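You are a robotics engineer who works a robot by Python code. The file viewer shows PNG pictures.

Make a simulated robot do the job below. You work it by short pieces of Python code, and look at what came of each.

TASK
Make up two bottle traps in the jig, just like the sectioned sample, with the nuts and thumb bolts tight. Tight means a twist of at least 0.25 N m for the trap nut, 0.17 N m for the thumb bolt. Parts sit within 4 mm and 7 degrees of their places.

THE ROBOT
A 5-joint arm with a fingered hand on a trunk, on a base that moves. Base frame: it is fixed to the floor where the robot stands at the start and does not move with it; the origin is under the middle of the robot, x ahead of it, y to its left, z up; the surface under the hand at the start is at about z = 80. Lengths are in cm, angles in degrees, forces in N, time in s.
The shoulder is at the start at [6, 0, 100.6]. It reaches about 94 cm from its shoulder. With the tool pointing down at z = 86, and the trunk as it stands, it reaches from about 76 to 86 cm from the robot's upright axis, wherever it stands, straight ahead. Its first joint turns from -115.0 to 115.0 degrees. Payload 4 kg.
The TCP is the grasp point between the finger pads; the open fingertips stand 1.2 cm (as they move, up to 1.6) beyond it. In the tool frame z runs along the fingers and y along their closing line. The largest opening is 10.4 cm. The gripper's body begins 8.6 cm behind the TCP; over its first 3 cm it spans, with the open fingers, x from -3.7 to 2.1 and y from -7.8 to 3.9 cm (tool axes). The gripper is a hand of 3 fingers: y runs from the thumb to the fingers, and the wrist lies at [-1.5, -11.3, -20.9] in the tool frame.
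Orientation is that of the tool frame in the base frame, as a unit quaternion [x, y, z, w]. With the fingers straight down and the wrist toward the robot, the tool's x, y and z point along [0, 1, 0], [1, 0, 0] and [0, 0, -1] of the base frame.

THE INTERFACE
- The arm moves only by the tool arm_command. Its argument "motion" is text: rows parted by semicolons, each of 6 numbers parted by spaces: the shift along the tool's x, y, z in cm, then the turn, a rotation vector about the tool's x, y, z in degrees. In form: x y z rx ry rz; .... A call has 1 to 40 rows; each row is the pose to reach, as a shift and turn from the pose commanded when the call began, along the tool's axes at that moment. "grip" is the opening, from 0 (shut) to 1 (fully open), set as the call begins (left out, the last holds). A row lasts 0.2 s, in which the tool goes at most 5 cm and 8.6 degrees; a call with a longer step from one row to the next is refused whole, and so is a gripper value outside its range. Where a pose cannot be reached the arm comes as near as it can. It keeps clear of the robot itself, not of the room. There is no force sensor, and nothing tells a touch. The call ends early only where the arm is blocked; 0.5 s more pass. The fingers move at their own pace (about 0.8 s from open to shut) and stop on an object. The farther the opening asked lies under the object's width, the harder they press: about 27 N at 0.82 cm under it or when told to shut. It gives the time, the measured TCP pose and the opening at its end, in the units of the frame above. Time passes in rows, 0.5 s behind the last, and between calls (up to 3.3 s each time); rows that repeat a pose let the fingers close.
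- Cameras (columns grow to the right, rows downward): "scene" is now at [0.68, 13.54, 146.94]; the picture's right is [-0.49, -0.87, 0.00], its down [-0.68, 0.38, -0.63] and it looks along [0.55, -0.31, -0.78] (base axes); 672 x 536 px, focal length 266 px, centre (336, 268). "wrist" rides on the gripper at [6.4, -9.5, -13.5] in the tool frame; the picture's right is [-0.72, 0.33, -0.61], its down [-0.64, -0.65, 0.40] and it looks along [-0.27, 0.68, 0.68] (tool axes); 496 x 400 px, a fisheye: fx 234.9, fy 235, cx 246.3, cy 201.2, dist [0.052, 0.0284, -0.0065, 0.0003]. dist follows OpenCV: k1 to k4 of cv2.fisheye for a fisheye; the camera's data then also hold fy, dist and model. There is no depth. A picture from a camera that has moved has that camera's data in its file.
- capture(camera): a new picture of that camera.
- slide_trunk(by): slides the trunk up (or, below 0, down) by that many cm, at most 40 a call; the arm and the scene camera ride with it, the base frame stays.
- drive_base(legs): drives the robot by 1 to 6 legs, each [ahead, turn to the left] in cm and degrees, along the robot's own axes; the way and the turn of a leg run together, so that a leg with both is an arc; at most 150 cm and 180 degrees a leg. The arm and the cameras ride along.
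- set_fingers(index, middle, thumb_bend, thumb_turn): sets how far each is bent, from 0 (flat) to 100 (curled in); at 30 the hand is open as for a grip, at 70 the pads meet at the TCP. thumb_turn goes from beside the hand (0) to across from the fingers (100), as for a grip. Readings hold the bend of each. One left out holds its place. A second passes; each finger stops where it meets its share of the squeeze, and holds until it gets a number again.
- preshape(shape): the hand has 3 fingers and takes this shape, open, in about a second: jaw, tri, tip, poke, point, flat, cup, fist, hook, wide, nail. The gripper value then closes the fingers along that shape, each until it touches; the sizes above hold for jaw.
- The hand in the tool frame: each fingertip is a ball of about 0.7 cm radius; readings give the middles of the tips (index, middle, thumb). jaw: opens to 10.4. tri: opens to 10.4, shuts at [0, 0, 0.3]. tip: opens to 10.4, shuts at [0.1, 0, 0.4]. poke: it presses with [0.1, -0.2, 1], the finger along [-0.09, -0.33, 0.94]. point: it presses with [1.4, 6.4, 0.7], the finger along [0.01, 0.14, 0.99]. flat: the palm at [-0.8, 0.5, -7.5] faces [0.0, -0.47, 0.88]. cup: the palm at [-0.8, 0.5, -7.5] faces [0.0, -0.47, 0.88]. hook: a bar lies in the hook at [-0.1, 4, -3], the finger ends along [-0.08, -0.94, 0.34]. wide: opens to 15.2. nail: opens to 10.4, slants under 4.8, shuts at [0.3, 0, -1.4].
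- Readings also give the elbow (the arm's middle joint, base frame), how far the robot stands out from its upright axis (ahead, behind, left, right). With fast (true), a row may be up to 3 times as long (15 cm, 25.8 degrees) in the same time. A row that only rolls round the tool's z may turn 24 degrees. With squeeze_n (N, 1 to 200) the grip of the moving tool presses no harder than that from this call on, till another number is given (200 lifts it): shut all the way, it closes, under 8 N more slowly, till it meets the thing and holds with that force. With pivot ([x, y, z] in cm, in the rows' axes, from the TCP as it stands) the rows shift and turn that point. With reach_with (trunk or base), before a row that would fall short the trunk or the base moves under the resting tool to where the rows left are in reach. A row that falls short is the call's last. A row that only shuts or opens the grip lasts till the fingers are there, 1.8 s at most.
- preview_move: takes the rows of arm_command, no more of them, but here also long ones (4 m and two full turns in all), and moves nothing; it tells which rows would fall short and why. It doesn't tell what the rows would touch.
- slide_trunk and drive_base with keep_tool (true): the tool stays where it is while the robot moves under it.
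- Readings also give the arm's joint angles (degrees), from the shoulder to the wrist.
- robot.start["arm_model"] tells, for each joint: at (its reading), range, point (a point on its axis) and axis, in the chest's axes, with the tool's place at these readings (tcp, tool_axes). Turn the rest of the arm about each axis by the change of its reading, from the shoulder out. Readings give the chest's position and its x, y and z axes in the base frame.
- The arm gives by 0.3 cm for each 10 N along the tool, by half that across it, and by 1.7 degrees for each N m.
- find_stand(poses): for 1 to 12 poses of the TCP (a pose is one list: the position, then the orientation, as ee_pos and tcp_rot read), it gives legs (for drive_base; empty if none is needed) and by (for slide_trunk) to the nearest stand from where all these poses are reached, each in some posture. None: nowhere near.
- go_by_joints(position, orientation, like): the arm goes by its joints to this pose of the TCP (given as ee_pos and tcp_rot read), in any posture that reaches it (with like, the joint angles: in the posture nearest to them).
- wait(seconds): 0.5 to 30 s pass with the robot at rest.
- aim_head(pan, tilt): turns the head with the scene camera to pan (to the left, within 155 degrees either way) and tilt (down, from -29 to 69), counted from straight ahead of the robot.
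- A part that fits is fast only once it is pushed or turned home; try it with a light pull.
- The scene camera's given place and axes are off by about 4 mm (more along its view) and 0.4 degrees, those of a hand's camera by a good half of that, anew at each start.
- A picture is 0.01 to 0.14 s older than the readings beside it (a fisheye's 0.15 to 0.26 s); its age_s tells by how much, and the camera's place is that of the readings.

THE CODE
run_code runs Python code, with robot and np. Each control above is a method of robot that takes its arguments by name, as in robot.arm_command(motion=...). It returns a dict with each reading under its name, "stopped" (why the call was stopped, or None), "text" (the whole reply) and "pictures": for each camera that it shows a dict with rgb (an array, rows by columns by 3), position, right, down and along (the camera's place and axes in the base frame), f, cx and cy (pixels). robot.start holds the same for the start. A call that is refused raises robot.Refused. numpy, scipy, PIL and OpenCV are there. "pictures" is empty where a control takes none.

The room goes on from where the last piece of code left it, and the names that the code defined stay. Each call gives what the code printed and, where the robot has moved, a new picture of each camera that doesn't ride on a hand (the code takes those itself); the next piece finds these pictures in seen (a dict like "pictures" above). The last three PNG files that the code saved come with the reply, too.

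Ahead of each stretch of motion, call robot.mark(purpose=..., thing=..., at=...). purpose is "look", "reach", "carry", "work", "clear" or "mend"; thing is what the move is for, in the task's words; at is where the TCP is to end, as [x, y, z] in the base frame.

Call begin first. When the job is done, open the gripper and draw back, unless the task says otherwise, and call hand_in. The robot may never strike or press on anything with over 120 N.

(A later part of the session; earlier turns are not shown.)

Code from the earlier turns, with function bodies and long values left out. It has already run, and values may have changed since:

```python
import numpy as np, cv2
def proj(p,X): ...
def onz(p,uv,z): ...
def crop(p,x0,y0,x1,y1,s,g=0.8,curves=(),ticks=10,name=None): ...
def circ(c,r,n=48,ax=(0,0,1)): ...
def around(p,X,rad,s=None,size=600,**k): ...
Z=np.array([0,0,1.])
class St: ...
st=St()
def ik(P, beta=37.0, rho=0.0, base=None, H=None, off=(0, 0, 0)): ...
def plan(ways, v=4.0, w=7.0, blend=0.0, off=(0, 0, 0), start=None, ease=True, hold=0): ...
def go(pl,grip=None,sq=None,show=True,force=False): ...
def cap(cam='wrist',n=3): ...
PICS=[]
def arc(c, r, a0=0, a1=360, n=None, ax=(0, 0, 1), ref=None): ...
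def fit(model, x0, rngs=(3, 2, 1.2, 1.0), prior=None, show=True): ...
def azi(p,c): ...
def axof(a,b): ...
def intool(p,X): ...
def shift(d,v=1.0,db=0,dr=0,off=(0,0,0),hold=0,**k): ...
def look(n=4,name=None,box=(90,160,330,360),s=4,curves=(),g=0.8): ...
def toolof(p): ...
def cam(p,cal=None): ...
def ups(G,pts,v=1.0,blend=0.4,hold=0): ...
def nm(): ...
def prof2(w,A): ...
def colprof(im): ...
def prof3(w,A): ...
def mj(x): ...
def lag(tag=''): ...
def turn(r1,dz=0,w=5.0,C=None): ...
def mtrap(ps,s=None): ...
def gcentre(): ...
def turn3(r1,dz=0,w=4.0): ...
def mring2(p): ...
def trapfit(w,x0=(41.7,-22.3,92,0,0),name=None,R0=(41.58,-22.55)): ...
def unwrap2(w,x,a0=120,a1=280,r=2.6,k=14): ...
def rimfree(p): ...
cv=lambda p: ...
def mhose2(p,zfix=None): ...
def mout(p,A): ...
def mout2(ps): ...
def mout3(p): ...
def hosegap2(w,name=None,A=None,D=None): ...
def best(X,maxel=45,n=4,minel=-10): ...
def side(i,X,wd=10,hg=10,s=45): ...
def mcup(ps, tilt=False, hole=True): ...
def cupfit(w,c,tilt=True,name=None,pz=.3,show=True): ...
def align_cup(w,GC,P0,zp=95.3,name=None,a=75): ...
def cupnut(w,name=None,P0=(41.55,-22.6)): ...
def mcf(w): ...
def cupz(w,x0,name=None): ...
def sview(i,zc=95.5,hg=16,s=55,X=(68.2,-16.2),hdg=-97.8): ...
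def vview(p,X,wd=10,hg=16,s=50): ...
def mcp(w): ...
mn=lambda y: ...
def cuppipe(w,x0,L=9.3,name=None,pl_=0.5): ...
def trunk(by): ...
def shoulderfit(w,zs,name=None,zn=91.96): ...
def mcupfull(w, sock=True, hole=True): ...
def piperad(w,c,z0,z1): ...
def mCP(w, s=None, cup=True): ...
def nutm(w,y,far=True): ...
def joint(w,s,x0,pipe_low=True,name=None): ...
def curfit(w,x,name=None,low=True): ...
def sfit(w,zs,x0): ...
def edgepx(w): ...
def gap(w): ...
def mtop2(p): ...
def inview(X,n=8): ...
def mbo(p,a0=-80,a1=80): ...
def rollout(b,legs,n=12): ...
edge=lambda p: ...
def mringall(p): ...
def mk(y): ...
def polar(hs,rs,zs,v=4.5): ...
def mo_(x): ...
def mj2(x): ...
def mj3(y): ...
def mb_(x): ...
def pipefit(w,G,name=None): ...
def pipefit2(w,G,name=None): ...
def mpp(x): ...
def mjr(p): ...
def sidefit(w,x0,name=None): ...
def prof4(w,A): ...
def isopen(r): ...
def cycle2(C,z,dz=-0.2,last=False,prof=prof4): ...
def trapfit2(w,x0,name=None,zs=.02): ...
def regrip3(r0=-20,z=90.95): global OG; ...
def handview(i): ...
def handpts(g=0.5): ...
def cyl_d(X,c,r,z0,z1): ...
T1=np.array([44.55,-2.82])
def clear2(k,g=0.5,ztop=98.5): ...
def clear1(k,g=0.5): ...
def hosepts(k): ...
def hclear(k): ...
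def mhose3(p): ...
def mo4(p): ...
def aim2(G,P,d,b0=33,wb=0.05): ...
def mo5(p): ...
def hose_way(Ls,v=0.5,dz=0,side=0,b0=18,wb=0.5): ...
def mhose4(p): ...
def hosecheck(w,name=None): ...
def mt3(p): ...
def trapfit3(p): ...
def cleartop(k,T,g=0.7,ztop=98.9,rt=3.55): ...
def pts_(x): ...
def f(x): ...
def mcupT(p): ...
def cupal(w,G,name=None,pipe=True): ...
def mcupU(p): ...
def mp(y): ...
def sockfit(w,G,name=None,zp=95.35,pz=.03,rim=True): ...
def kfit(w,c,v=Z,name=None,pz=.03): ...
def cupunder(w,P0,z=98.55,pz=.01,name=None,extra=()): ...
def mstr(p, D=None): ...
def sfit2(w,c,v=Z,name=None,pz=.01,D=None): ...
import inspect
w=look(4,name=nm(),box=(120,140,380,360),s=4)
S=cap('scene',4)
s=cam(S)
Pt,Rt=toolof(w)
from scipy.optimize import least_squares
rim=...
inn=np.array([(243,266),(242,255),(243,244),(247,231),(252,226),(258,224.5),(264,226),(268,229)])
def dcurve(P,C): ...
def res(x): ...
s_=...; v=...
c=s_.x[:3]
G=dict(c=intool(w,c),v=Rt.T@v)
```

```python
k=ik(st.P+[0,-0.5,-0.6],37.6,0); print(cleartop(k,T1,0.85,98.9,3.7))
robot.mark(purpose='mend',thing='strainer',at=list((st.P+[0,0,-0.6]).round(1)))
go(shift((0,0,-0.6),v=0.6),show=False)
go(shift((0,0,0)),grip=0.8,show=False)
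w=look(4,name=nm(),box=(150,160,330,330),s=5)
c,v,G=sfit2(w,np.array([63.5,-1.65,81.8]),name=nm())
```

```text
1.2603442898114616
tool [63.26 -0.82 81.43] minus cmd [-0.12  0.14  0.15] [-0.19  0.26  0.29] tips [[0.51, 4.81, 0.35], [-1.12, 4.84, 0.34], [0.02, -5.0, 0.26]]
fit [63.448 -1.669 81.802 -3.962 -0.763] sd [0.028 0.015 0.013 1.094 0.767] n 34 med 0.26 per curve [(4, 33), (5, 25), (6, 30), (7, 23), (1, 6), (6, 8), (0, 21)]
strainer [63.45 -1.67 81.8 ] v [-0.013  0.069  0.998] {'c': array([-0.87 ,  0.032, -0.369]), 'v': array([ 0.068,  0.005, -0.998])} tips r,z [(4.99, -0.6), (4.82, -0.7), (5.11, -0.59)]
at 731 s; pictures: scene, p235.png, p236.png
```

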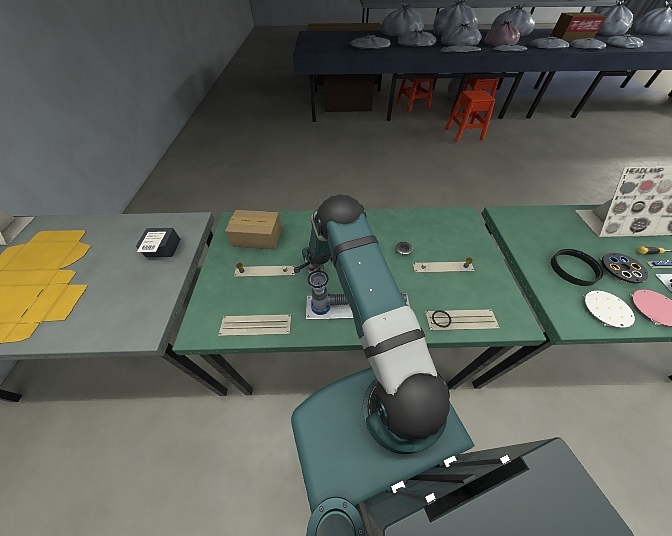

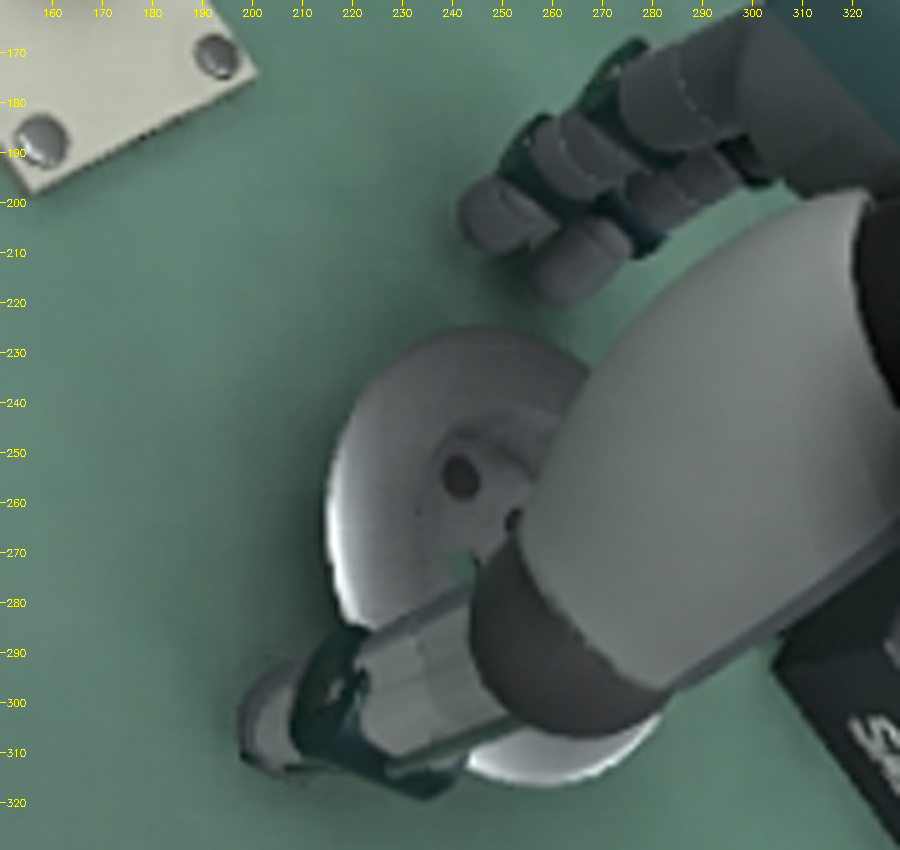

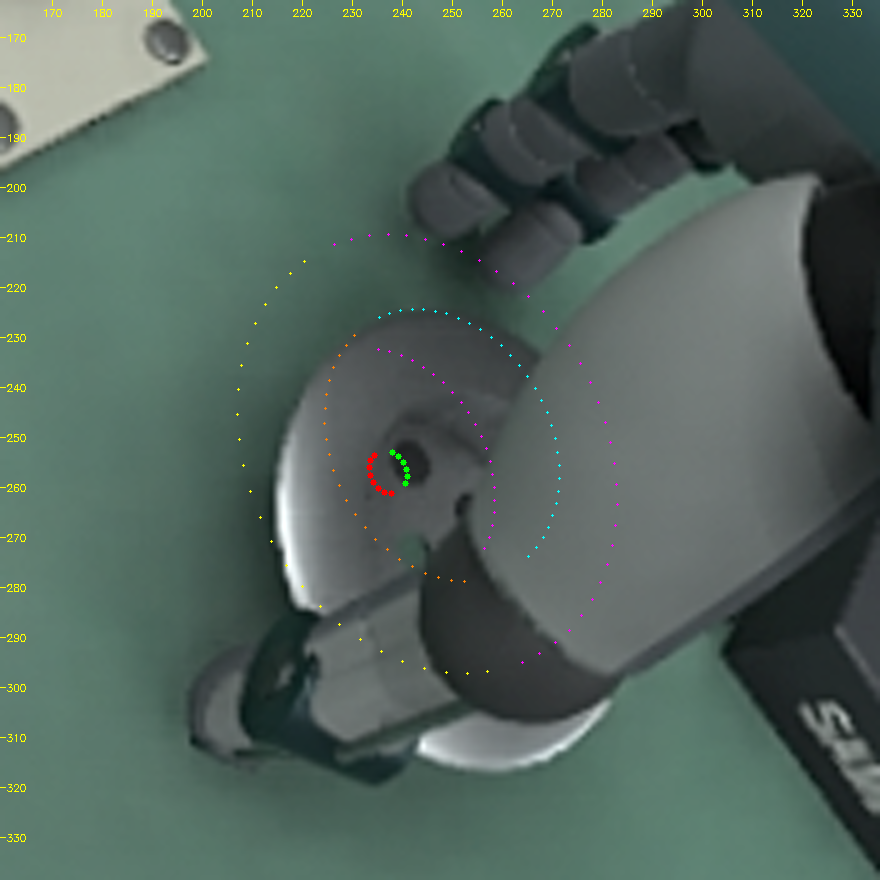

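```python
w=look(4)
rim=np.array([(222,283),(216.5,272),(215,260),(217.5,246),(224,234),(235,226.5),(246,224.5),(257,227),(266,233),(243,312),(252,316),(262,316.3),(272,312),(281,303)])
X=np.array([onz(w,u,81.8) for u in rim]); 
s_=least_squares(lambda x:np.linalg.norm(X[:,:2]-x[:2],axis=1)-x[2],[63,-2,3.5]); print(s_.x,s_.fun.round(2))
c,v,G=sfit2(w,np.array([*s_.x[:2],81.8]),name=nm(),pz=.3)
```

```text
tool [63.26 -0.82 81.43] minus cmd [-0.12  0.14  0.15] [-0.19  0.26  0.29] tips [[0.51, 4.81, 0.35], [-1.12, 4.84, 0.34], [0.02, -5.0, 0.26]]
Traceback (most recent call last):
  File "code326", line 5, in <module>
    s_=least_squares(lambda x:np.linalg.norm(X[:,:2]-x[:2],axis=1)-x[2],[63,-2,3.5]); print(s_.x,s_.fun.round(2))
  File "code326", line 5, in <lambda>
    s_=least_squares(lambda x:np.linalg.norm(X[:,:2]-x[:2],axis=1)-x[2],[63,-2,3.5]); print(s_.x,s_.fun.round(2))
                                             ~~~~~~~^~~~~~
ValueError: operands could not be broadcast together with shapes (14,1,3) (2,)
at 731 s; pictures: none, as the robot has not moved
```

```python
X=np.array([onz(w,u,81.8) for u in rim]).reshape(-1,3)
s_=least_squares(lambda x:np.linalg.norm(X[:,:2]-x[:2],axis=1)-x[2],[63,-2,3.5]); print(s_.x,s_.fun.round(2))
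c,v,G=sfit2(w,np.array([*s_.x[:2],81.8]),name=nm(),pz=.3)
```

```text
[62.796 -2.973  3.601] [-0.22 -0.01  0.05  0.07  0.08  0.03  0.01 -0.01 -0.09 -0.02  0.04  0.05  0.02  0.01]
fit [62.637 -2.929 81.884 -1.102  1.011] sd [0.014 0.011 0.018 0.252 0.293] n 43 med 0.12 per curve [(10, 33), (14, 25), (4, 30), (9, 23), (0, 6), (0, 8), (1, 21)]
strainer [62.64 -2.93 81.88] v [0.018 0.019 1.   ] {'c': array([-1.959, -0.997, -0.453]), 'v': array([ 0.013,  0.026, -1.   ])} tips r,z [(6.33, -0.62), (5.92, -0.63), (4.45, -0.79)]
at 731 s; pictures: p237.png
```

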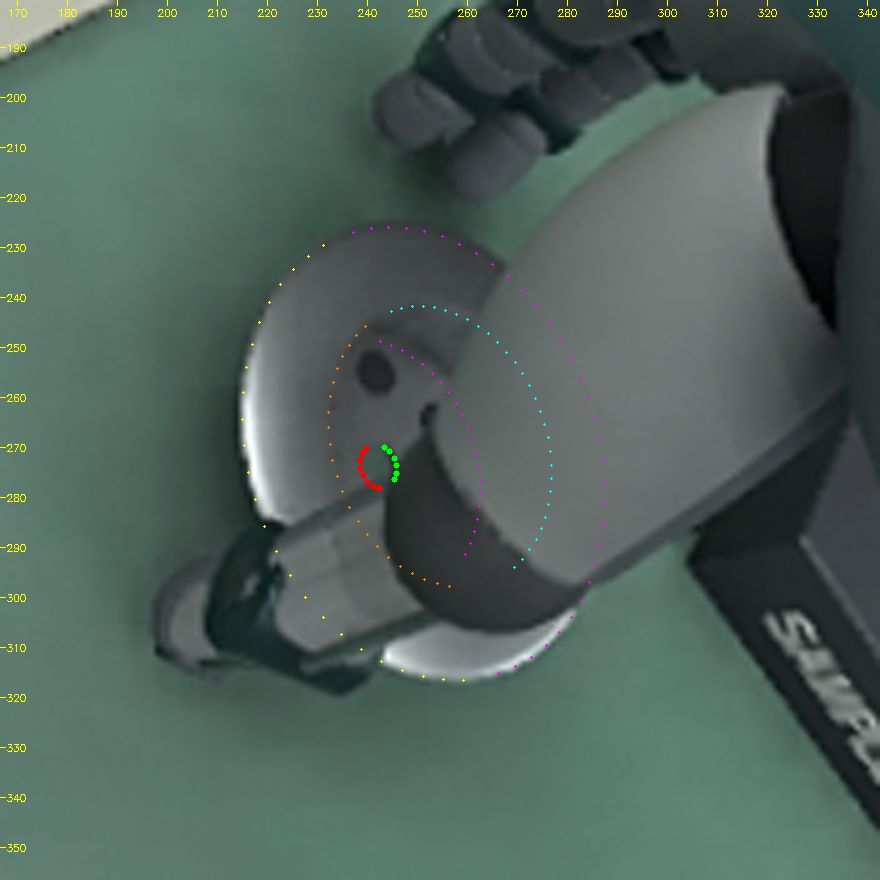

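```python
OFFT=np.array([-0.22,-0.03,0.33])
for b in (37,38,39,40,42,45):
  for rho in (0,):
    k=ik([62.75,-3.0,80.95],b,rho,off=OFFT); print(b,rho,round(cleartop(k,T1,0.8,98.9,3.55),2),k['R'][:,2].round(3),k['q'].round(1))
for rho in (-30,-20,-10,10,20,30):
    k=ik([62.75,-3.0,80.95],38,rho,off=OFFT); print(38,rho,round(cleartop(k,T1,0.8,98.9,3.55),2),k['R'][:,2].round(3))
k=ik(st.P,st.beta,st.rho); X=handpts(0.8)@k['R'].T+k['P']; d=cyl_d(X,T1,3.55,98.1,98.9); print(d.min(),handpts(0.8)[d.argmin()],X[d.argmin()])
d=cyl_d(X,T1,2.87,96,98.5); print(d.min(),handpts(0.8)[d.argmin()],X[d.argmin()])
```

```text
37 0 1.43 [ 0.  0. -1.] [  1.3  64.7  90.9 -12.6   0. ]
38 0 1.07 [ 0.017  0.003 -1.   ] [  1.3  64.6  91.6 -14.3   0. ]
39 0 0.72 [ 0.034  0.005 -0.999] [  1.3  64.6  92.3 -15.9   0. ]
40 0 0.38 [ 0.052  0.008 -0.999] [  1.3  64.7  92.9 -17.6   0. ]
42 0 -0.15 [ 0.086  0.013 -0.996] [  1.3  64.8  94.2 -20.9   0. ]
45 0 -0.35 [ 0.138  0.021 -0.99 ] [  1.3  65.1  95.8 -25.9   0. ]
38 -30 0.58 [ 0.136 -0.281 -0.95 ]
38 -20 0.86 [ 0.081 -0.195 -0.978]
38 -10 1.0 [ 0.042 -0.099 -0.994]
38 10 1.01 [ 0.009  0.107 -0.994]
38 20 0.91 [ 0.018  0.21  -0.978]
38 30 0.74 [ 0.042  0.309 -0.95 ]
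1.3237805721105504 [ -0.098 -14.382 -18.588] [49.06  -3.683 99.717]
2.108291394433327 [ -0.098 -14.382 -18.588] [49.06  -3.683 99.717]
at 731 s; pictures: none, as the robot has not moved
```

```python
c0=st.P+st.R@OFFT
d=st.R@np.array([-1.71,-0.94,0]); d[2]=-0.1
robot.mark(purpose='mend',thing='strainer',at=list((st.P+d).round(1)))
go(plan([(*(c0+d),36.9,0,1.5)],off=OFFT),show=False)
w=look(4)
c,v,G=sfit2(w,np.array([62.68,-2.95,81.84]),name=nm(),pz=.1)
```

```text
tool [62.77 -2.74 81.29] minus cmd [-0.    0.06  0.11] [0.05 0.   0.05] tips [[0.51, 4.81, 0.35], [-1.12, 4.84, 0.34], [0.02, -5.0, 0.26]]
fit [62.532 -3.295 82.035  0.06   0.215] sd [0.044 0.015 0.06  0.321 0.243] n 74 med 0.18 per curve [(11, 33), (14, 25), (6, 30), (16, 23), (6, 6), (8, 8), (8, 21)]
strainer [62.53 -3.3  82.04] v [ 0.004 -0.001  1.   ] {'c': array([-0.507, -0.319, -0.747]), 'v': array([-0.001,  0.002, -1.   ])} tips r,z [(5.23, -1.09), (5.2, -1.08), (4.71, -1.02)]
at 732 s; pictures: scene, p238.png
```

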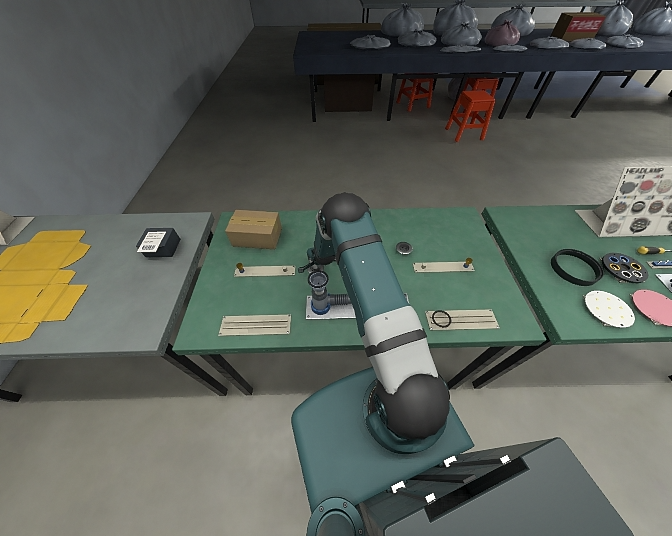

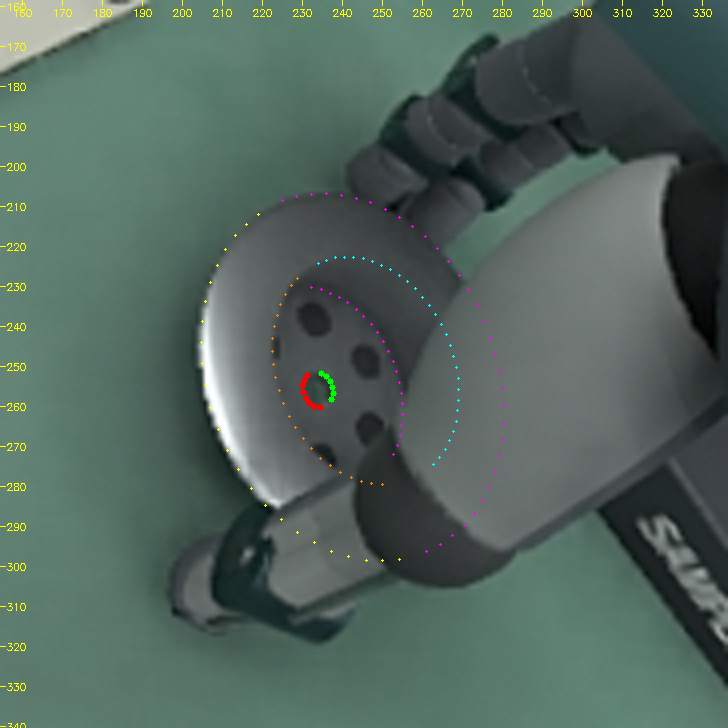

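```python
d=st.R@np.array([-0.33,-0.17,0]); d[2]=0.0
robot.mark(purpose='reach',thing='strainer',at=list((st.P+d).round(1)))
go(shift(d,v=0.6),show=False)
w=look(4); c,v,G=sfit2(w,np.array([62.6,-3.2,81.9]),pz=.1)
if abs(G['c'][0]+0.25+ (G['c'][2]+0.6)*0.54)<0.2:
    go(shift((0,0,0),hold=1),grip=0.6,sq=3,show=False)
    w=look(4); c,v,G=sfit2(w,c,pz=.2,name=nm())
```

```text
tool [62.69 -3.06 81.2 ] minus cmd [0.03 0.1  0.02] [-0.05 -0.12  0.21] tips [[0.51, 4.81, 0.35], [-1.12, 4.84, 0.34], [0.02, -5.0, 0.26]]
fit [62.579 -3.137 81.966  0.199 -0.114] sd [0.039 0.012 0.053 0.267 0.239] n 87 med 0.19 per curve [(12, 33), (16, 25), (8, 30), (17, 23), (6, 6), (8, 8), (15, 21)]
strainer [62.58 -3.14 81.97] v [-0.002 -0.003  1.   ] {'c': array([-0.06 , -0.118, -0.764]), 'v': array([-0.004, -0.002, -1.   ])} tips r,z [(4.96, -1.13), (5.07, -1.11), (4.89, -1.01)]
tool [62.58 -3.08 81.2 ] minus cmd [-0.07  0.08  0.02] [-0.11 -0.08  0.23] tips [[0.64, 3.83, 0.39], [-1.1, 3.89, 0.5], [-0.01, -3.76, 0.27]]
fit [62.585 -2.915 82.012  0.395 -0.219] sd [0.028 0.008 0.036 0.201 0.165] n 90 med 0.15 per curve [(15, 33), (14, 25), (10, 30), (16, 23), (6, 6), (8, 8), (16, 21)]
strainer [62.59 -2.92 82.01] v [-0.004 -0.007  1.   ] {'c': array([ 0.156,  0.028, -0.816]), 'v': array([-0.008, -0.006, -1.   ])} tips r,z [(3.82, -1.23), (4.06, -1.33), (3.8, -1.06)]
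at 735 s; pictures: scene, p239.png
```

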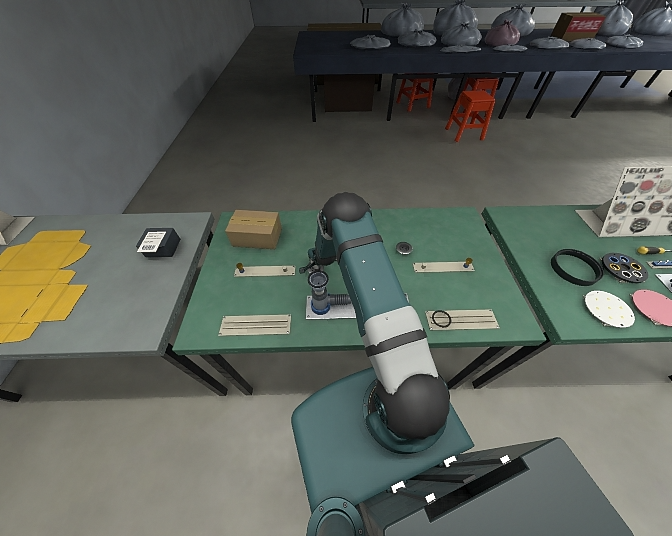

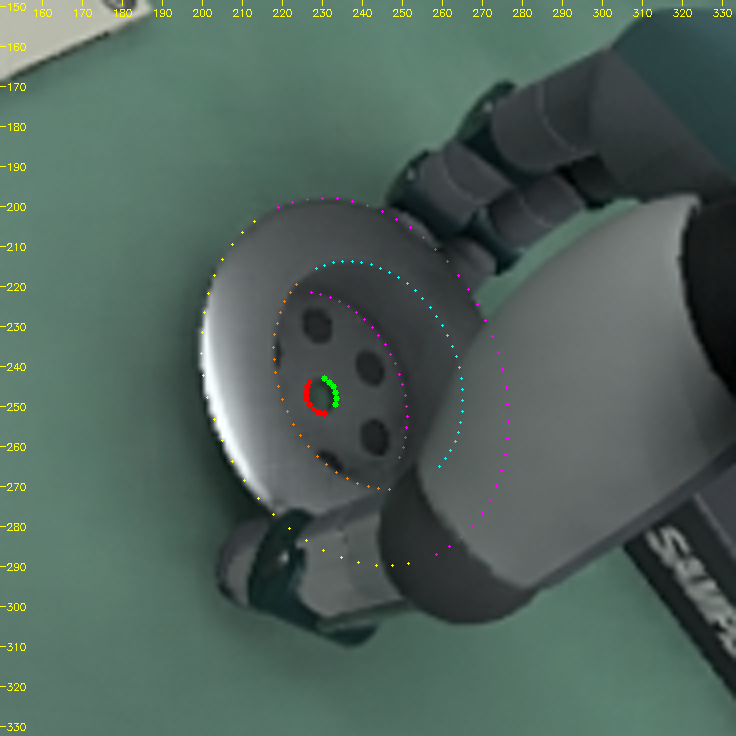

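```python
d=st.R@np.array([0.38,0,0]); d[2]=0.0
go(shift(d,v=0.4),show=False)
w=look(4); c,v,G=sfit2(w,c,pz=.2)
if G['c'][0]<0.0:
    robot.mark(purpose='carry',thing='strainer',at=[44.5,-2.8,99.9])
    go(shift((0,0,1.5),v=0.5),show=False)
    w=look(4); c,v,G=sfit2(w,c+[0,0,1.3],pz=.4,name=nm())
```

```text
tool [62.59 -2.7  81.24] minus cmd [-0.01  0.08  0.06] [ 0.07 -0.08 -0.06] tips [[0.62, 3.9, 0.39], [-1.1, 3.77, 0.4], [0.02, -3.91, 0.28]]
fit [62.613 -2.557 82.034  0.646 -0.365] sd [0.032 0.009 0.042 0.244 0.187] n 93 med 0.18 per curve [(15, 33), (15, 25), (10, 30), (18, 23), (6, 6), (8, 8), (16, 21)]
strainer [62.61 -2.56 82.03] v [-0.006 -0.011  1.   ] {'c': array([ 0.141,  0.042, -0.797]), 'v': array([-0.009, -0.008, -1.   ])} tips r,z [(3.88, -1.22), (3.92, -1.22), (3.96, -1.04)]
at 735 s; pictures: scene
```

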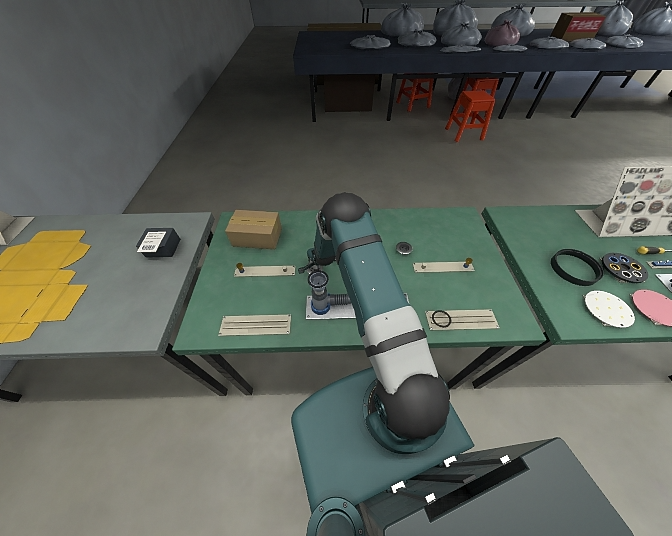

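```python
robot.mark(purpose='carry',thing='strainer',at=[44.5,-2.8,99.9])
go(shift((0,0,1.5),v=0.5),show=False)
w=look(4); c,v,G=sfit2(w,c+[0,0,1.4],pz=.4,name=nm())
```

```text
tool [62.5  -2.77 82.67] minus cmd [-0.1   0.01 -0.01] [ 0.06  0.02 -0.  ] tips [[0.62, 3.9, 0.39], [-1.1, 3.77, 0.4], [0.02, -3.91, 0.28]]
fit [62.517 -2.632 83.41   6.863  1.087] sd [0.038 0.012 0.05  0.221 0.201] n 83 med 0.18 per curve [(15, 33), (15, 25), (5, 30), (18, 23), (1, 6), (8, 8), (16, 21)]
strainer [62.52 -2.63 83.41] v [ 0.019 -0.119  0.993] {'c': array([ 0.135,  0.041, -0.739]), 'v': array([-0.12 , -0.002, -0.993])} tips r,z [(3.87, -1.19), (3.97, -0.99), (3.96, -0.99)]
at 737 s; pictures: scene, p240.png
```

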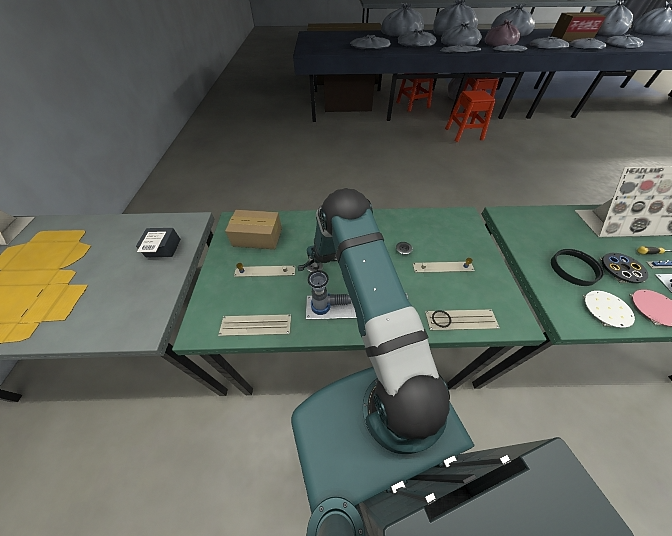

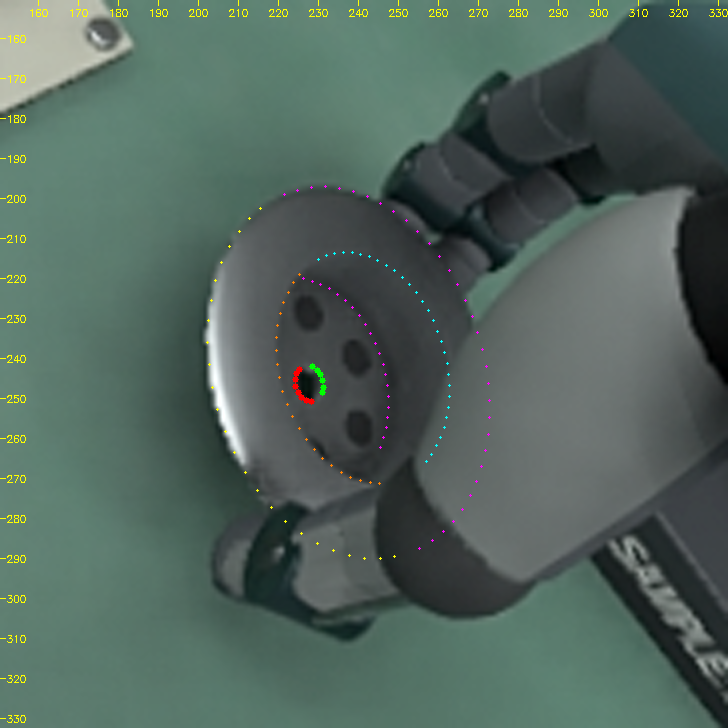

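```python
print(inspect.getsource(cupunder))
GS=dict(c=G['c'].copy(),v=G['v'].copy())
pl=ups(GS,[(62.3,-2.65,92,2.5),(57,-2.7,101.5,3),(48,-2.8,103,2.5),(44.5,-2.83,101.6,1.2)],blend=3.0)
print(type(pl), pl.keys() if isinstance(pl,dict) else len(pl))
```

```text
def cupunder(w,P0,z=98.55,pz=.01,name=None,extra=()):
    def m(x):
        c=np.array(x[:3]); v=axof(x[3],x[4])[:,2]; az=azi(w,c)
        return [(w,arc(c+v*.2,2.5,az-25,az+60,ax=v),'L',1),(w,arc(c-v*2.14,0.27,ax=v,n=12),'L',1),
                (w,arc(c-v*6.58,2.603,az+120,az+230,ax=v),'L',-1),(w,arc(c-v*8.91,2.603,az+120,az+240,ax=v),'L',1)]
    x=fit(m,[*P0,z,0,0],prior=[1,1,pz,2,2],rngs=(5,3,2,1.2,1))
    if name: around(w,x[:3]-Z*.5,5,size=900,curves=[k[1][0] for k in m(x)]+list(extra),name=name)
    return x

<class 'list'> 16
at 737 s; pictures: none, as the robot has not moved
```

```python
print(pl[0])
def chk(pl,g,G=None,T=None):
    T=T1 if T is None else T
    for p in pl:
        k=ik(p[0],p[1],p[2]) if not isinstance(p,dict) else p
        s=''
        if G is not None:
            c=k['P']+k['R']@G['c']; v=k['R']@G['v']; X=np.vstack([circ(c,3.55,24,v),circ(c-v*1.8,2.35,24,v)])
            s=(c.round(1),round(min(cyl_d(X,T,3.55,98.1,98.9).min(),cyl_d(X,T,2.9,80,98.5).min()),2))
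        print(k['P'].round(1),k['q'].round(0),round(cleartop(k,T,g),2),s)
try: chk(pl,0.6,GS)
except Exception as e: print('ERR',e)
```

```text
{'q': array([  1.266,  61.574,  93.033, -11.545,  -0.803]), 'P': array([62.58 , -2.79 , 83.287]), 'R': array([[-0.166,  0.986,  0.   ],
       [ 0.986,  0.166, -0.008],
       [-0.008, -0.001, -1.   ]]), 'h': np.float64(8.900256974691601), 'ok': True, 'D': np.float64(53.19319560248481), 'beta': np.float64(36.93883821898475), 'rho': np.float64(-0.8029988761365121)}
[62.6 -2.8 83.3] [  1.  62.  93. -12.  -1.] 2.37 (array([62.6, -2.6, 84. ]), np.float64(11.6))
[62.5 -2.8 85.1] [  1.  59.  95. -11.  -3.] 2.73 (array([62.5, -2.6, 85.8]), np.float64(11.53))
[62.4 -2.8 87.5] [ 1. 55. 96. -9. -6.] 2.37 (array([62.4, -2.6, 88.3]), np.float64(11.44))
[62.2 -2.9 90. ] [ 1. 52. 98. -7. -9.] 3.23 (array([62.2, -2.7, 90.7]), np.float64(11.23))
[61.5 -2.9 92.6] [  1.  47. 101.  -6. -11.] 5.15 (array([61.5, -2.7, 93.3]), np.float64(10.47))
[60.2 -2.9 95.2] [  0.  43. 105.  -5. -11.] 5.88 (array([60.1, -2.7, 95.9]), np.float64(8.76))
[58.7 -2.9 97.7] [  0.  38. 109.  -4. -11.] 4.79 (array([58.7, -2.7, 98.4]), np.float64(7.05))
[ 57.   -2.9 100. ] [ -0.  33. 113.  -3. -11.] 4.43 (array([ 57. ,  -2.7, 100.7]), np.float64(5.64))
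[ 54.8  -2.9 101.1] [ -1.  29. 117.  -4. -11.] 2.47 (array([ 54.7,  -2.7, 101.8]), np.float64(4.26))
[ 52.4  -3.  101.6] [ -1.  26. 122.  -6. -11.] 1.58 (array([ 52.3,  -2.8, 102.3]), np.float64(2.46))
[ 50.   -3.  101.9] [ -2.  23. 127.  -7. -11.] 1.94 (array([ 50. ,  -2.8, 102.6]), np.float64(1.94))
[ 48.1  -3.  102. ] [ -2.  21. 130.  -9. -11.] 2.0 (array([ 48.1,  -2.8, 102.7]), np.float64(2.01))
[ 46.7  -3.  101.7] [ -2.  20. 133. -10. -11.] 1.76 (array([ 46.7,  -2.8, 102.5]), np.float64(1.76))
[ 45.6  -3.  101.3] [ -3.  19. 135. -12. -11.] 1.27 (array([ 45.6,  -2.8, 102. ]), np.float64(1.33))
[ 44.8  -3.  101. ] [ -3.  19. 136. -13. -11.] 0.83 (array([ 44.8,  -2.8, 101.7]), np.float64(1.01))
[ 44.5  -3.1 100.9] [ -3.  19. 137. -13. -11.] 0.72 (array([ 44.5,  -2.8, 101.6]), np.float64(0.9))
at 737 s; pictures: none, as the robot has not moved
```

```python
pl=ups(GS,[(62.3,-2.65,92,2.5),(57,-2.7,102.3,2.8),(48,-2.8,103.5,2.2),(44.5,-2.83,102.0,1.0)],blend=3.0)
go(pl,show=False)
w=look(4); Pt,Rt=toolof(w); c,v,G=sfit2(w,Pt+Rt@GS['c'],Rt@GS['v'],pz=.4,name=nm())
```

```text
tool [ 44.57  -3.02 101.35] minus cmd [0.02 0.03 0.07] [ 0.17 -0.04 -0.18] tips [[0.62, 3.9, 0.39], [-1.1, 3.77, 0.4], [0.02, -3.91, 0.28]]
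fit [ 44.453  -2.812 102.142   4.508   2.465] sd [0.052 0.011 0.058 0.253 0.211] n 81 med 0.2 per curve [(14, 33), (16, 25), (0, 30), (16, 23), (5, 6), (8, 8), (17, 21)]
strainer [ 44.45  -2.81 102.14] v [ 0.043 -0.079  0.996] {'c': array([ 0.14 , -0.028, -0.817]), 'v': array([-0.205,  0.011, -0.979])} tips r,z [(3.95, -1.24), (4.08, -0.9), (3.89, -1.09)]
at 741 s; pictures: scene, p241.png
```

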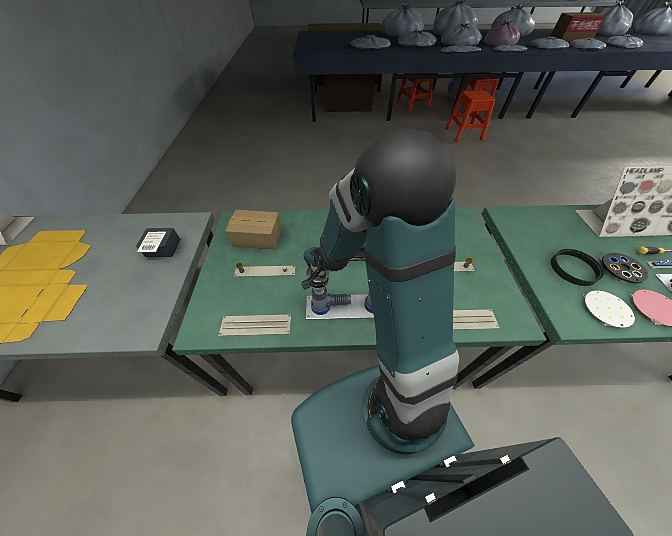

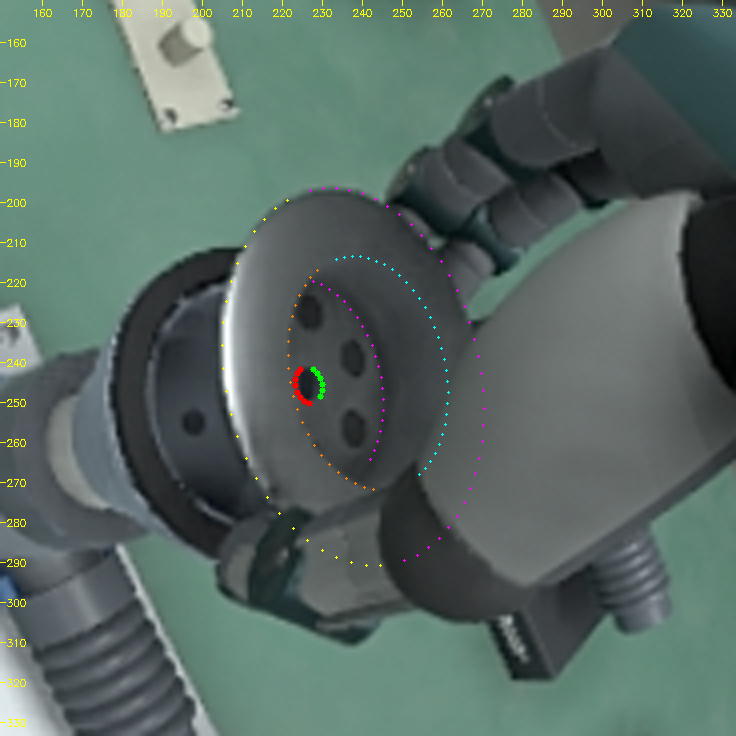

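```python
def cupseen(w,P0,z=98.55,pz=.01,name=None,extra=(),hole=True):
    def m(x):
        c=np.array(x[:3]); v=axof(x[3],x[4])[:,2]; az=azi(w,c)
        L=[(w,arc(c+v*.2,2.5,az+100,az+235,ax=v),'L',1),(w,arc(c+v*.0,3.42,az+140,az+230,ax=v),'L',1),(w,arc(c+v*.35,3.405,az+85,az+115,ax=v),'L',1)]
        if hole: L.append((w,arc(c-v*2.14,0.27,ax=v,n=12),'L',1))
        return L
    x=fit(m,[*P0,z,0,0],prior=[1,1,pz,1,1],rngs=(3,2,1.2,1))
    if name: around(w,x[:3]-Z*.5,5,size=900,curves=[k[1][0] for k in m(x)]+list(extra),name=name)
    return x
print(azi(w,np.array([44.5,-2.83,98.5])), onz(w,(197.7,255),98.55-2.14))
cc=np.array([44.5,-2.83,98.55])
around(w,cc-Z*.5,5,size=900,curves=[circ(cc+Z*.2,2.5,60),circ(cc+Z*.35,3.405,60),circ(cc,3.405,60),circ(cc-Z*2.14,.27,12),circ(cc+Z*.35,2.785,60)],name=nm(),g=0.6)
```

```text
-17.478891059915092 [[44.246 -2.689 96.41 ]]
at 741 s; pictures: p242.png
```

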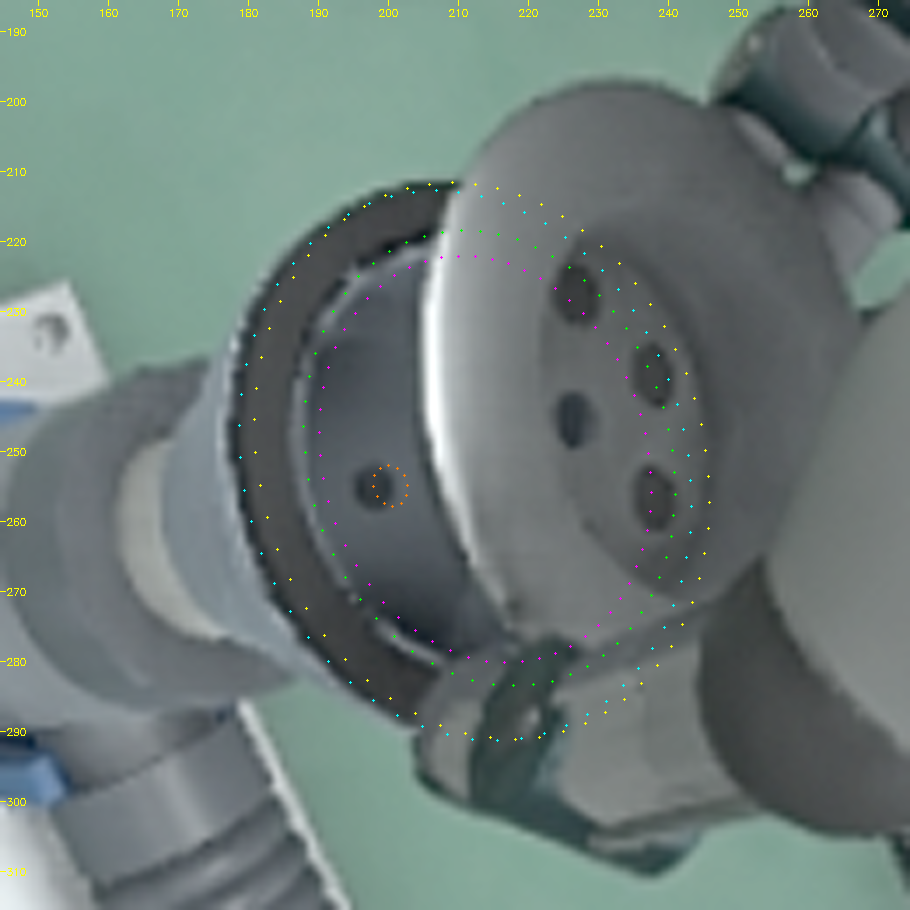

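```python
def cupseen(w,P0,z=98.55,pz=.01,name=None,extra=(),hole=True):
    def m(x):
        c=np.array(x[:3]); v=axof(x[3],x[4])[:,2]; az=azi(w,c)
        L=[(w,arc(c+v*.2,2.5,az+105,az+235,ax=v),'L',1),(w,arc(c+v*.0,3.42,az+115,az+240,ax=v),'L',1)]
        if hole: L.append((w,arc(c-v*2.14,0.27,ax=v,n=12),'L',1))
        return L
    x=fit(m,[*P0,z,0,0],prior=[1,1,pz,1,1],rngs=(2,1.5,1.2,1))
    if name: around(w,x[:3]-Z*.5,5,size=900,curves=[k[1][0] for k in m(x)]+list(extra),name=name,g=0.6)
    return x
x=cupseen(w,(44.3,-2.7),pz=.2); 
x=cupseen(w,(44.3,-2.7),name=nm())
b=c-v*1.8; print('bowl bottom',b.round(2),'need',(x[:2]-b[:2]).round(2))
```

```text
fit [44.5   -2.767 98.271  0.077  0.685] sd [0.072 0.02  0.121 0.395 0.464] n 54 med 0.21 per curve [(19, 21), (18, 20), (12, 12)]
fit [44.328 -2.73  98.548  0.467  0.869] sd [0.016 0.012 0.011 0.406 0.41 ] n 53 med 0.21 per curve [(18, 21), (18, 20), (12, 12)]
bowl bottom [ 44.38  -2.67 100.35] need [-0.05 -0.06]
at 741 s; pictures: p243.png
```

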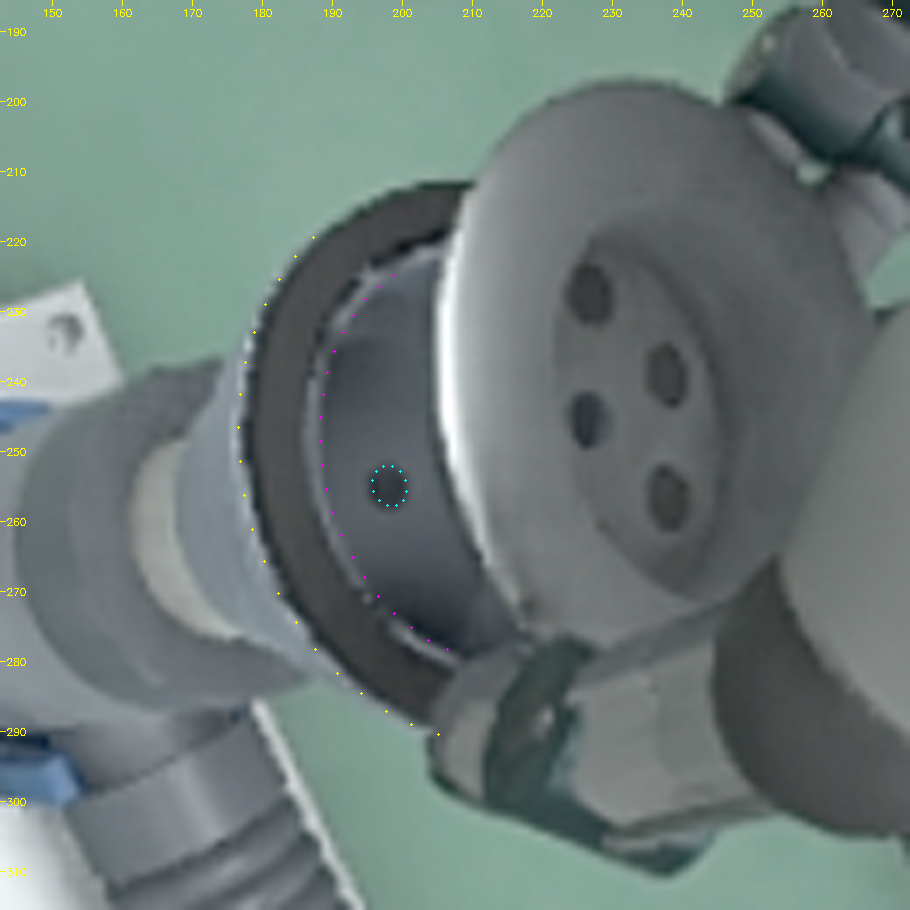

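```python
def balls():
    Pt,Rt=toolof(w); return np.array(st.r['fingertips'])@Rt.T+Pt
print(balls().round(2))
offb=G['c']-G['v']*1.8
b0=st.P+st.R@offb
tgt=b0+[-0.14,-0.03,-1.3]
for db in (0,-1,-2,1,2):
    k=ik(tgt,st.beta+db,st.rho,off=offb); print(db,(k['R']@G['v']).round(3),(np.array(st.r['fingertips'])@k['R'].T+k['P']+(Pt-st.P)).round(2).tolist())
```

```text
[[ 47.97  -1.03 100.89]
 [ 48.49  -2.67 101.08]
 [ 40.95  -4.5  101.07]]
0 [ 0.044 -0.076  0.996] [[47.82, -1.05, 99.58], [48.35, -2.68, 99.78], [40.81, -4.54, 99.77]]
-1 [ 0.061 -0.072  0.996] [[47.83, -1.05, 99.51], [48.36, -2.68, 99.71], [40.82, -4.53, 99.84]]
-2 [ 0.078 -0.068  0.995] [[47.84, -1.05, 99.44], [48.37, -2.68, 99.64], [40.84, -4.53, 99.9]]
1 [ 0.027 -0.079  0.996] [[47.81, -1.05, 99.65], [48.33, -2.69, 99.85], [40.8, -4.54, 99.71]]
2 [ 0.01  -0.083  0.996] [[47.8, -1.06, 99.71], [48.32, -2.69, 99.92], [40.79, -4.54, 99.64]]
at 741 s; pictures: none, as the robot has not moved
```

```python
tgt=b0+[-0.14,-0.03,-1.5]
go(plan([(*tgt,st.beta+1.5,st.rho,0.6)],off=offb),show=False)
w=look(4); Pt,Rt=toolof(w); c,v,G=sfit2(w,Pt+Rt@G['c'],Rt@G['v'],pz=.4)
x=cupseen(w,(44.33,-2.73),name=nm(),hole=False,extra=[circ(c,3.555,60,v)])
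b=c-v*1.8; print('bowl bottom',b.round(2),'need',(x[:2]-b[:2]).round(2)); print(balls().round(2))
```

```text
tool [44.37 -3.03 99.84] minus cmd [-0.01  0.06  0.05] [-0.01  0.01  0.09] tips [[0.62, 3.9, 0.39], [-1.1, 3.77, 0.4], [0.02, -3.91, 0.28]]
fit [ 44.217  -2.819 100.644   4.534   1.044] sd [0.027 0.005 0.027 0.113 0.106] n 84 med 0.11 per curve [(14, 33), (16, 25), (1, 30), (16, 23), (6, 6), (8, 8), (18, 21)]
strainer [ 44.22  -2.82 100.64] v [ 0.018 -0.079  0.997] {'c': array([ 0.146, -0.039, -0.833]), 'v': array([-0.203,  0.011, -0.979])} tips r,z [(3.96, -1.25), (4.09, -0.91), (3.87, -1.11)]
fit [44.52  -2.806 98.549 -0.333  0.172] sd [0.056 0.03  0.012 1.176 1.256] n 26 med 0.25 per curve [(6, 21), (15, 20)]
bowl bottom [44.18 -2.68 98.85] need [ 0.34 -0.13]
[[47.77 -1.02 99.47]
 [48.29 -2.65 99.67]
 [40.76 -4.52 99.46]]
at 742 s; pictures: scene, p244.png
```

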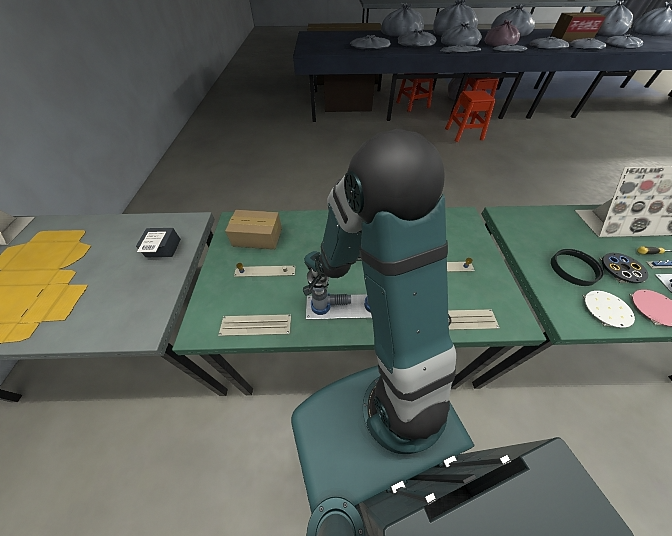

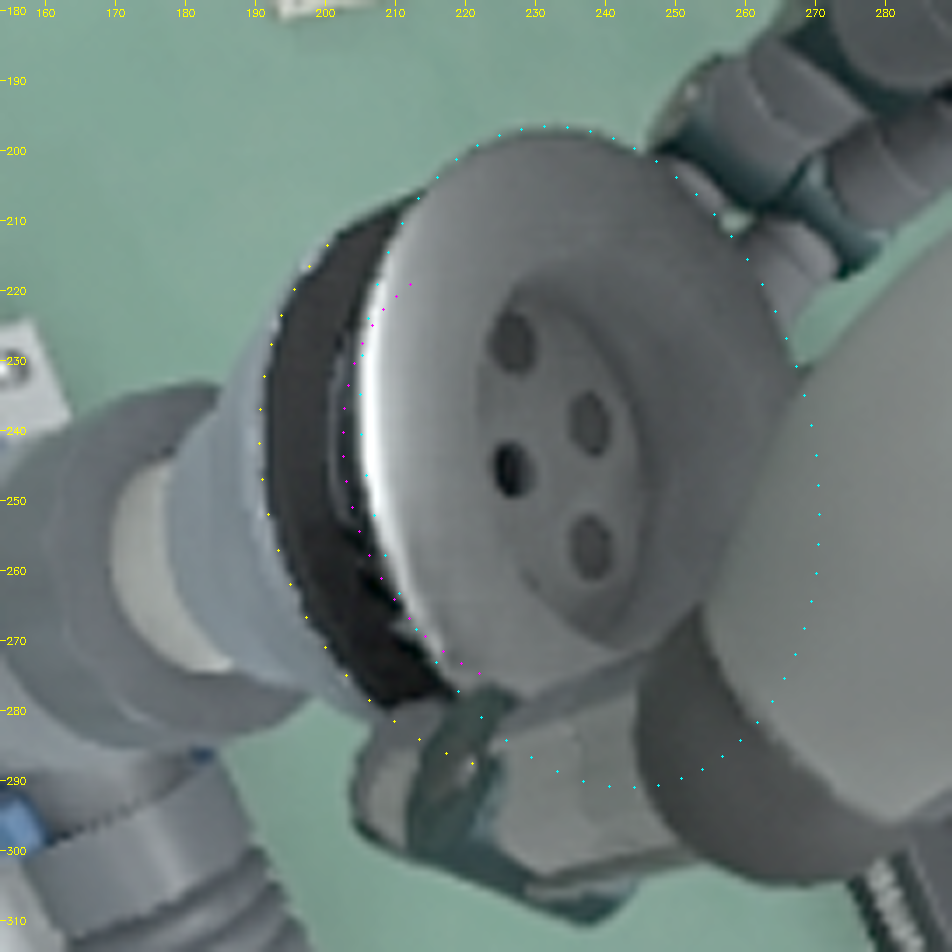

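```python
print(type(PICS),len(PICS))
wp=None
try:
    print([ (k if isinstance(k,str) else type(k)) for k in list(PICS)[-4:]])
except Exception as e: print(e)
def mm(w):
    def m(x):
        c=np.array(x[:3]); v=axof(x[3],x[4])[:,2]; az=azi(w,c)
        return [(w,arc(c+v*.2,2.5,az+150,az+200,ax=v),'L',1),(w,arc(c+v*.0,3.42,az+125,az+230,ax=v),'L',1),
                (w,arc(c-v*6.58,2.603,az+120,az+230,ax=v),'L',-1),(w,arc(c-v*8.91,2.603,az+120,az+240,ax=v),'L',1)]
    return m
x=fit(mm(w),[44.45,-2.78,98.55,0,0],prior=[1,1,.01,2,2],rngs=(2,1.5,1.2,1))
around(w,x[:3]-Z*2,7,size=900,curves=[k[1][0] for k in mm(w)(x)],name=nm(),g=0.6)
```

```text
<class 'list'> 309
[<class 'dict'>, <class 'dict'>, <class 'dict'>, <class 'dict'>]
fit [44.513 -2.792 98.55   0.866  0.418] sd [0.007 0.01  0.006 0.092 0.061] n 51 med 0.12 per curve [(2, 8), (13, 17), (11, 18), (20, 20)]
at 742 s; pictures: p245.png
```

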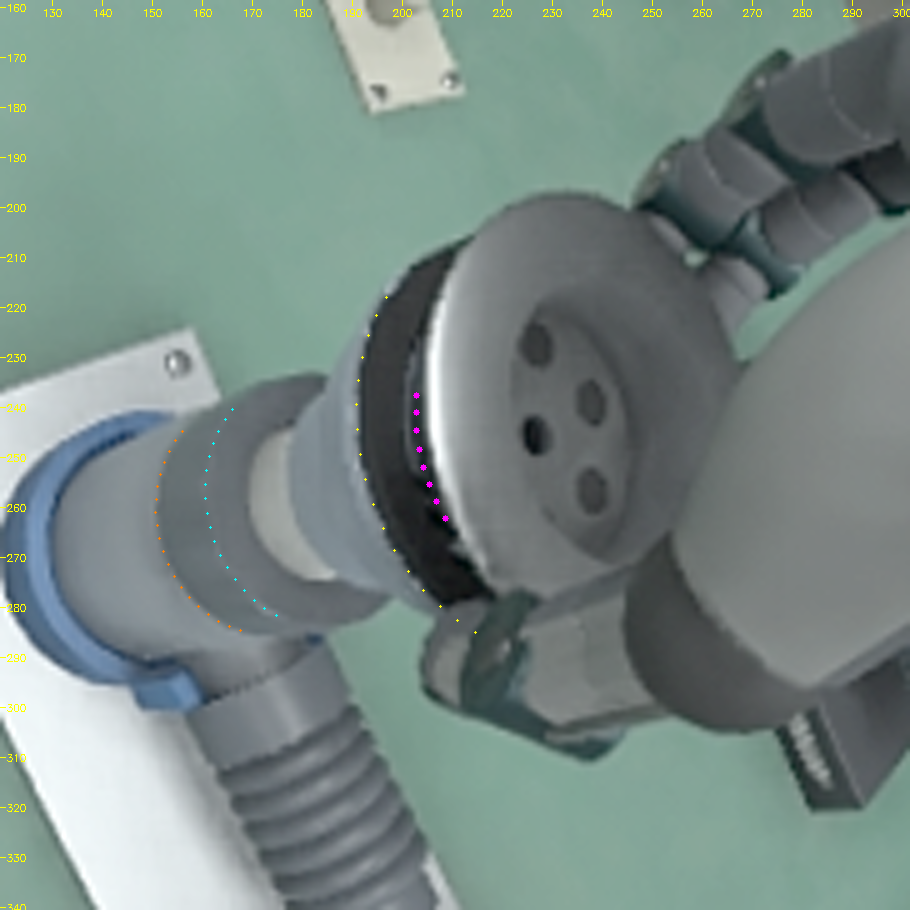

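```python
go(shift((0.24,-0.09,0.0),v=0.4),show=False)
w=look(4); Pt,Rt=toolof(w); c,v,G=sfit2(w,Pt+Rt@G['c'],Rt@G['v'],pz=.4)
x=fit(mm(w),[44.5,-2.78,98.55,0,0],prior=[1,1,.01,2,2],rngs=(2,1.5,1.2,1))
b=c-v*1.8; need=x[:2]-b[:2]; print('bowl bottom',b.round(2),'need',need.round(2)); print(balls().round(2))
if np.linalg.norm(need-[0.08,-0.03])<0.15:
    go(shift((0,0,-0.15),v=0.2),grip=0.645,show=False)
    w=look(4); Pt,Rt=toolof(w); c,v,G=sfit2(w,c-Z*.5,v,pz=.6,name=nm()); print(balls().round(2))
```

```text
tool [44.62 -3.09 99.84] minus cmd [0.   0.09 0.05] [-0.11  0.07  0.22] tips [[0.62, 3.9, 0.39], [-1.1, 3.77, 0.4], [0.02, -3.91, 0.28]]
fit [ 44.498  -2.875 100.614   4.903   1.081] sd [0.052 0.008 0.052 0.208 0.195] n 81 med 0.18 per curve [(14, 33), (16, 25), (0, 30), (15, 23), (6, 6), (8, 8), (17, 21)]
strainer [ 44.5   -2.88 100.61] v [ 0.019 -0.085  0.996] {'c': array([ 0.142, -0.017, -0.8  ]), 'v': array([-0.21 ,  0.007, -0.978])} tips r,z [(3.93, -1.24), (4.07, -0.88), (3.9, -1.06)]
fit [44.476 -2.839 98.551  0.998 -0.552] sd [0.025 0.036 0.009 0.275 0.189] n 46 med 0.18 per curve [(2, 8), (5, 17), (14, 18), (20, 20)]
bowl bottom [44.46 -2.72 98.82] need [ 0.01 -0.12]
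[[48.03 -1.08 99.46]
 [48.55 -2.72 99.66]
 [41.01 -4.57 99.47]]
tool [44.61 -3.16 99.77] minus cmd [-0.01  0.01  0.13] [-0.16  0.09  0.2 ] tips [[0.58, 4.13, 0.48], [-1.07, 4.0, 0.4], [0.02, -4.15, 0.3]]
fit [ 45.567  -2.699  98.885   3.665 -11.063] sd [0.155 0.045 0.17  1.359 1.394] n 52 med 0.35 per curve [(5, 33), (15, 25), (10, 30), (7, 23), (3, 6), (4, 8), (3, 21)]
strainer [45.57 -2.7  98.88] v [-0.192 -0.064  0.979] {'c': array([0.183, 1.043, 0.89 ]), 'v': array([-0.11 , -0.18 , -0.977])} tips r,z [(3.13, -0.2), (3.25, 0.08), (5.0, 1.53)]
[[48.25 -1.12 99.31]
 [48.74 -2.68 99.59]
 [40.78 -4.74 99.38]]
at 744 s; pictures: scene, p246.png
```

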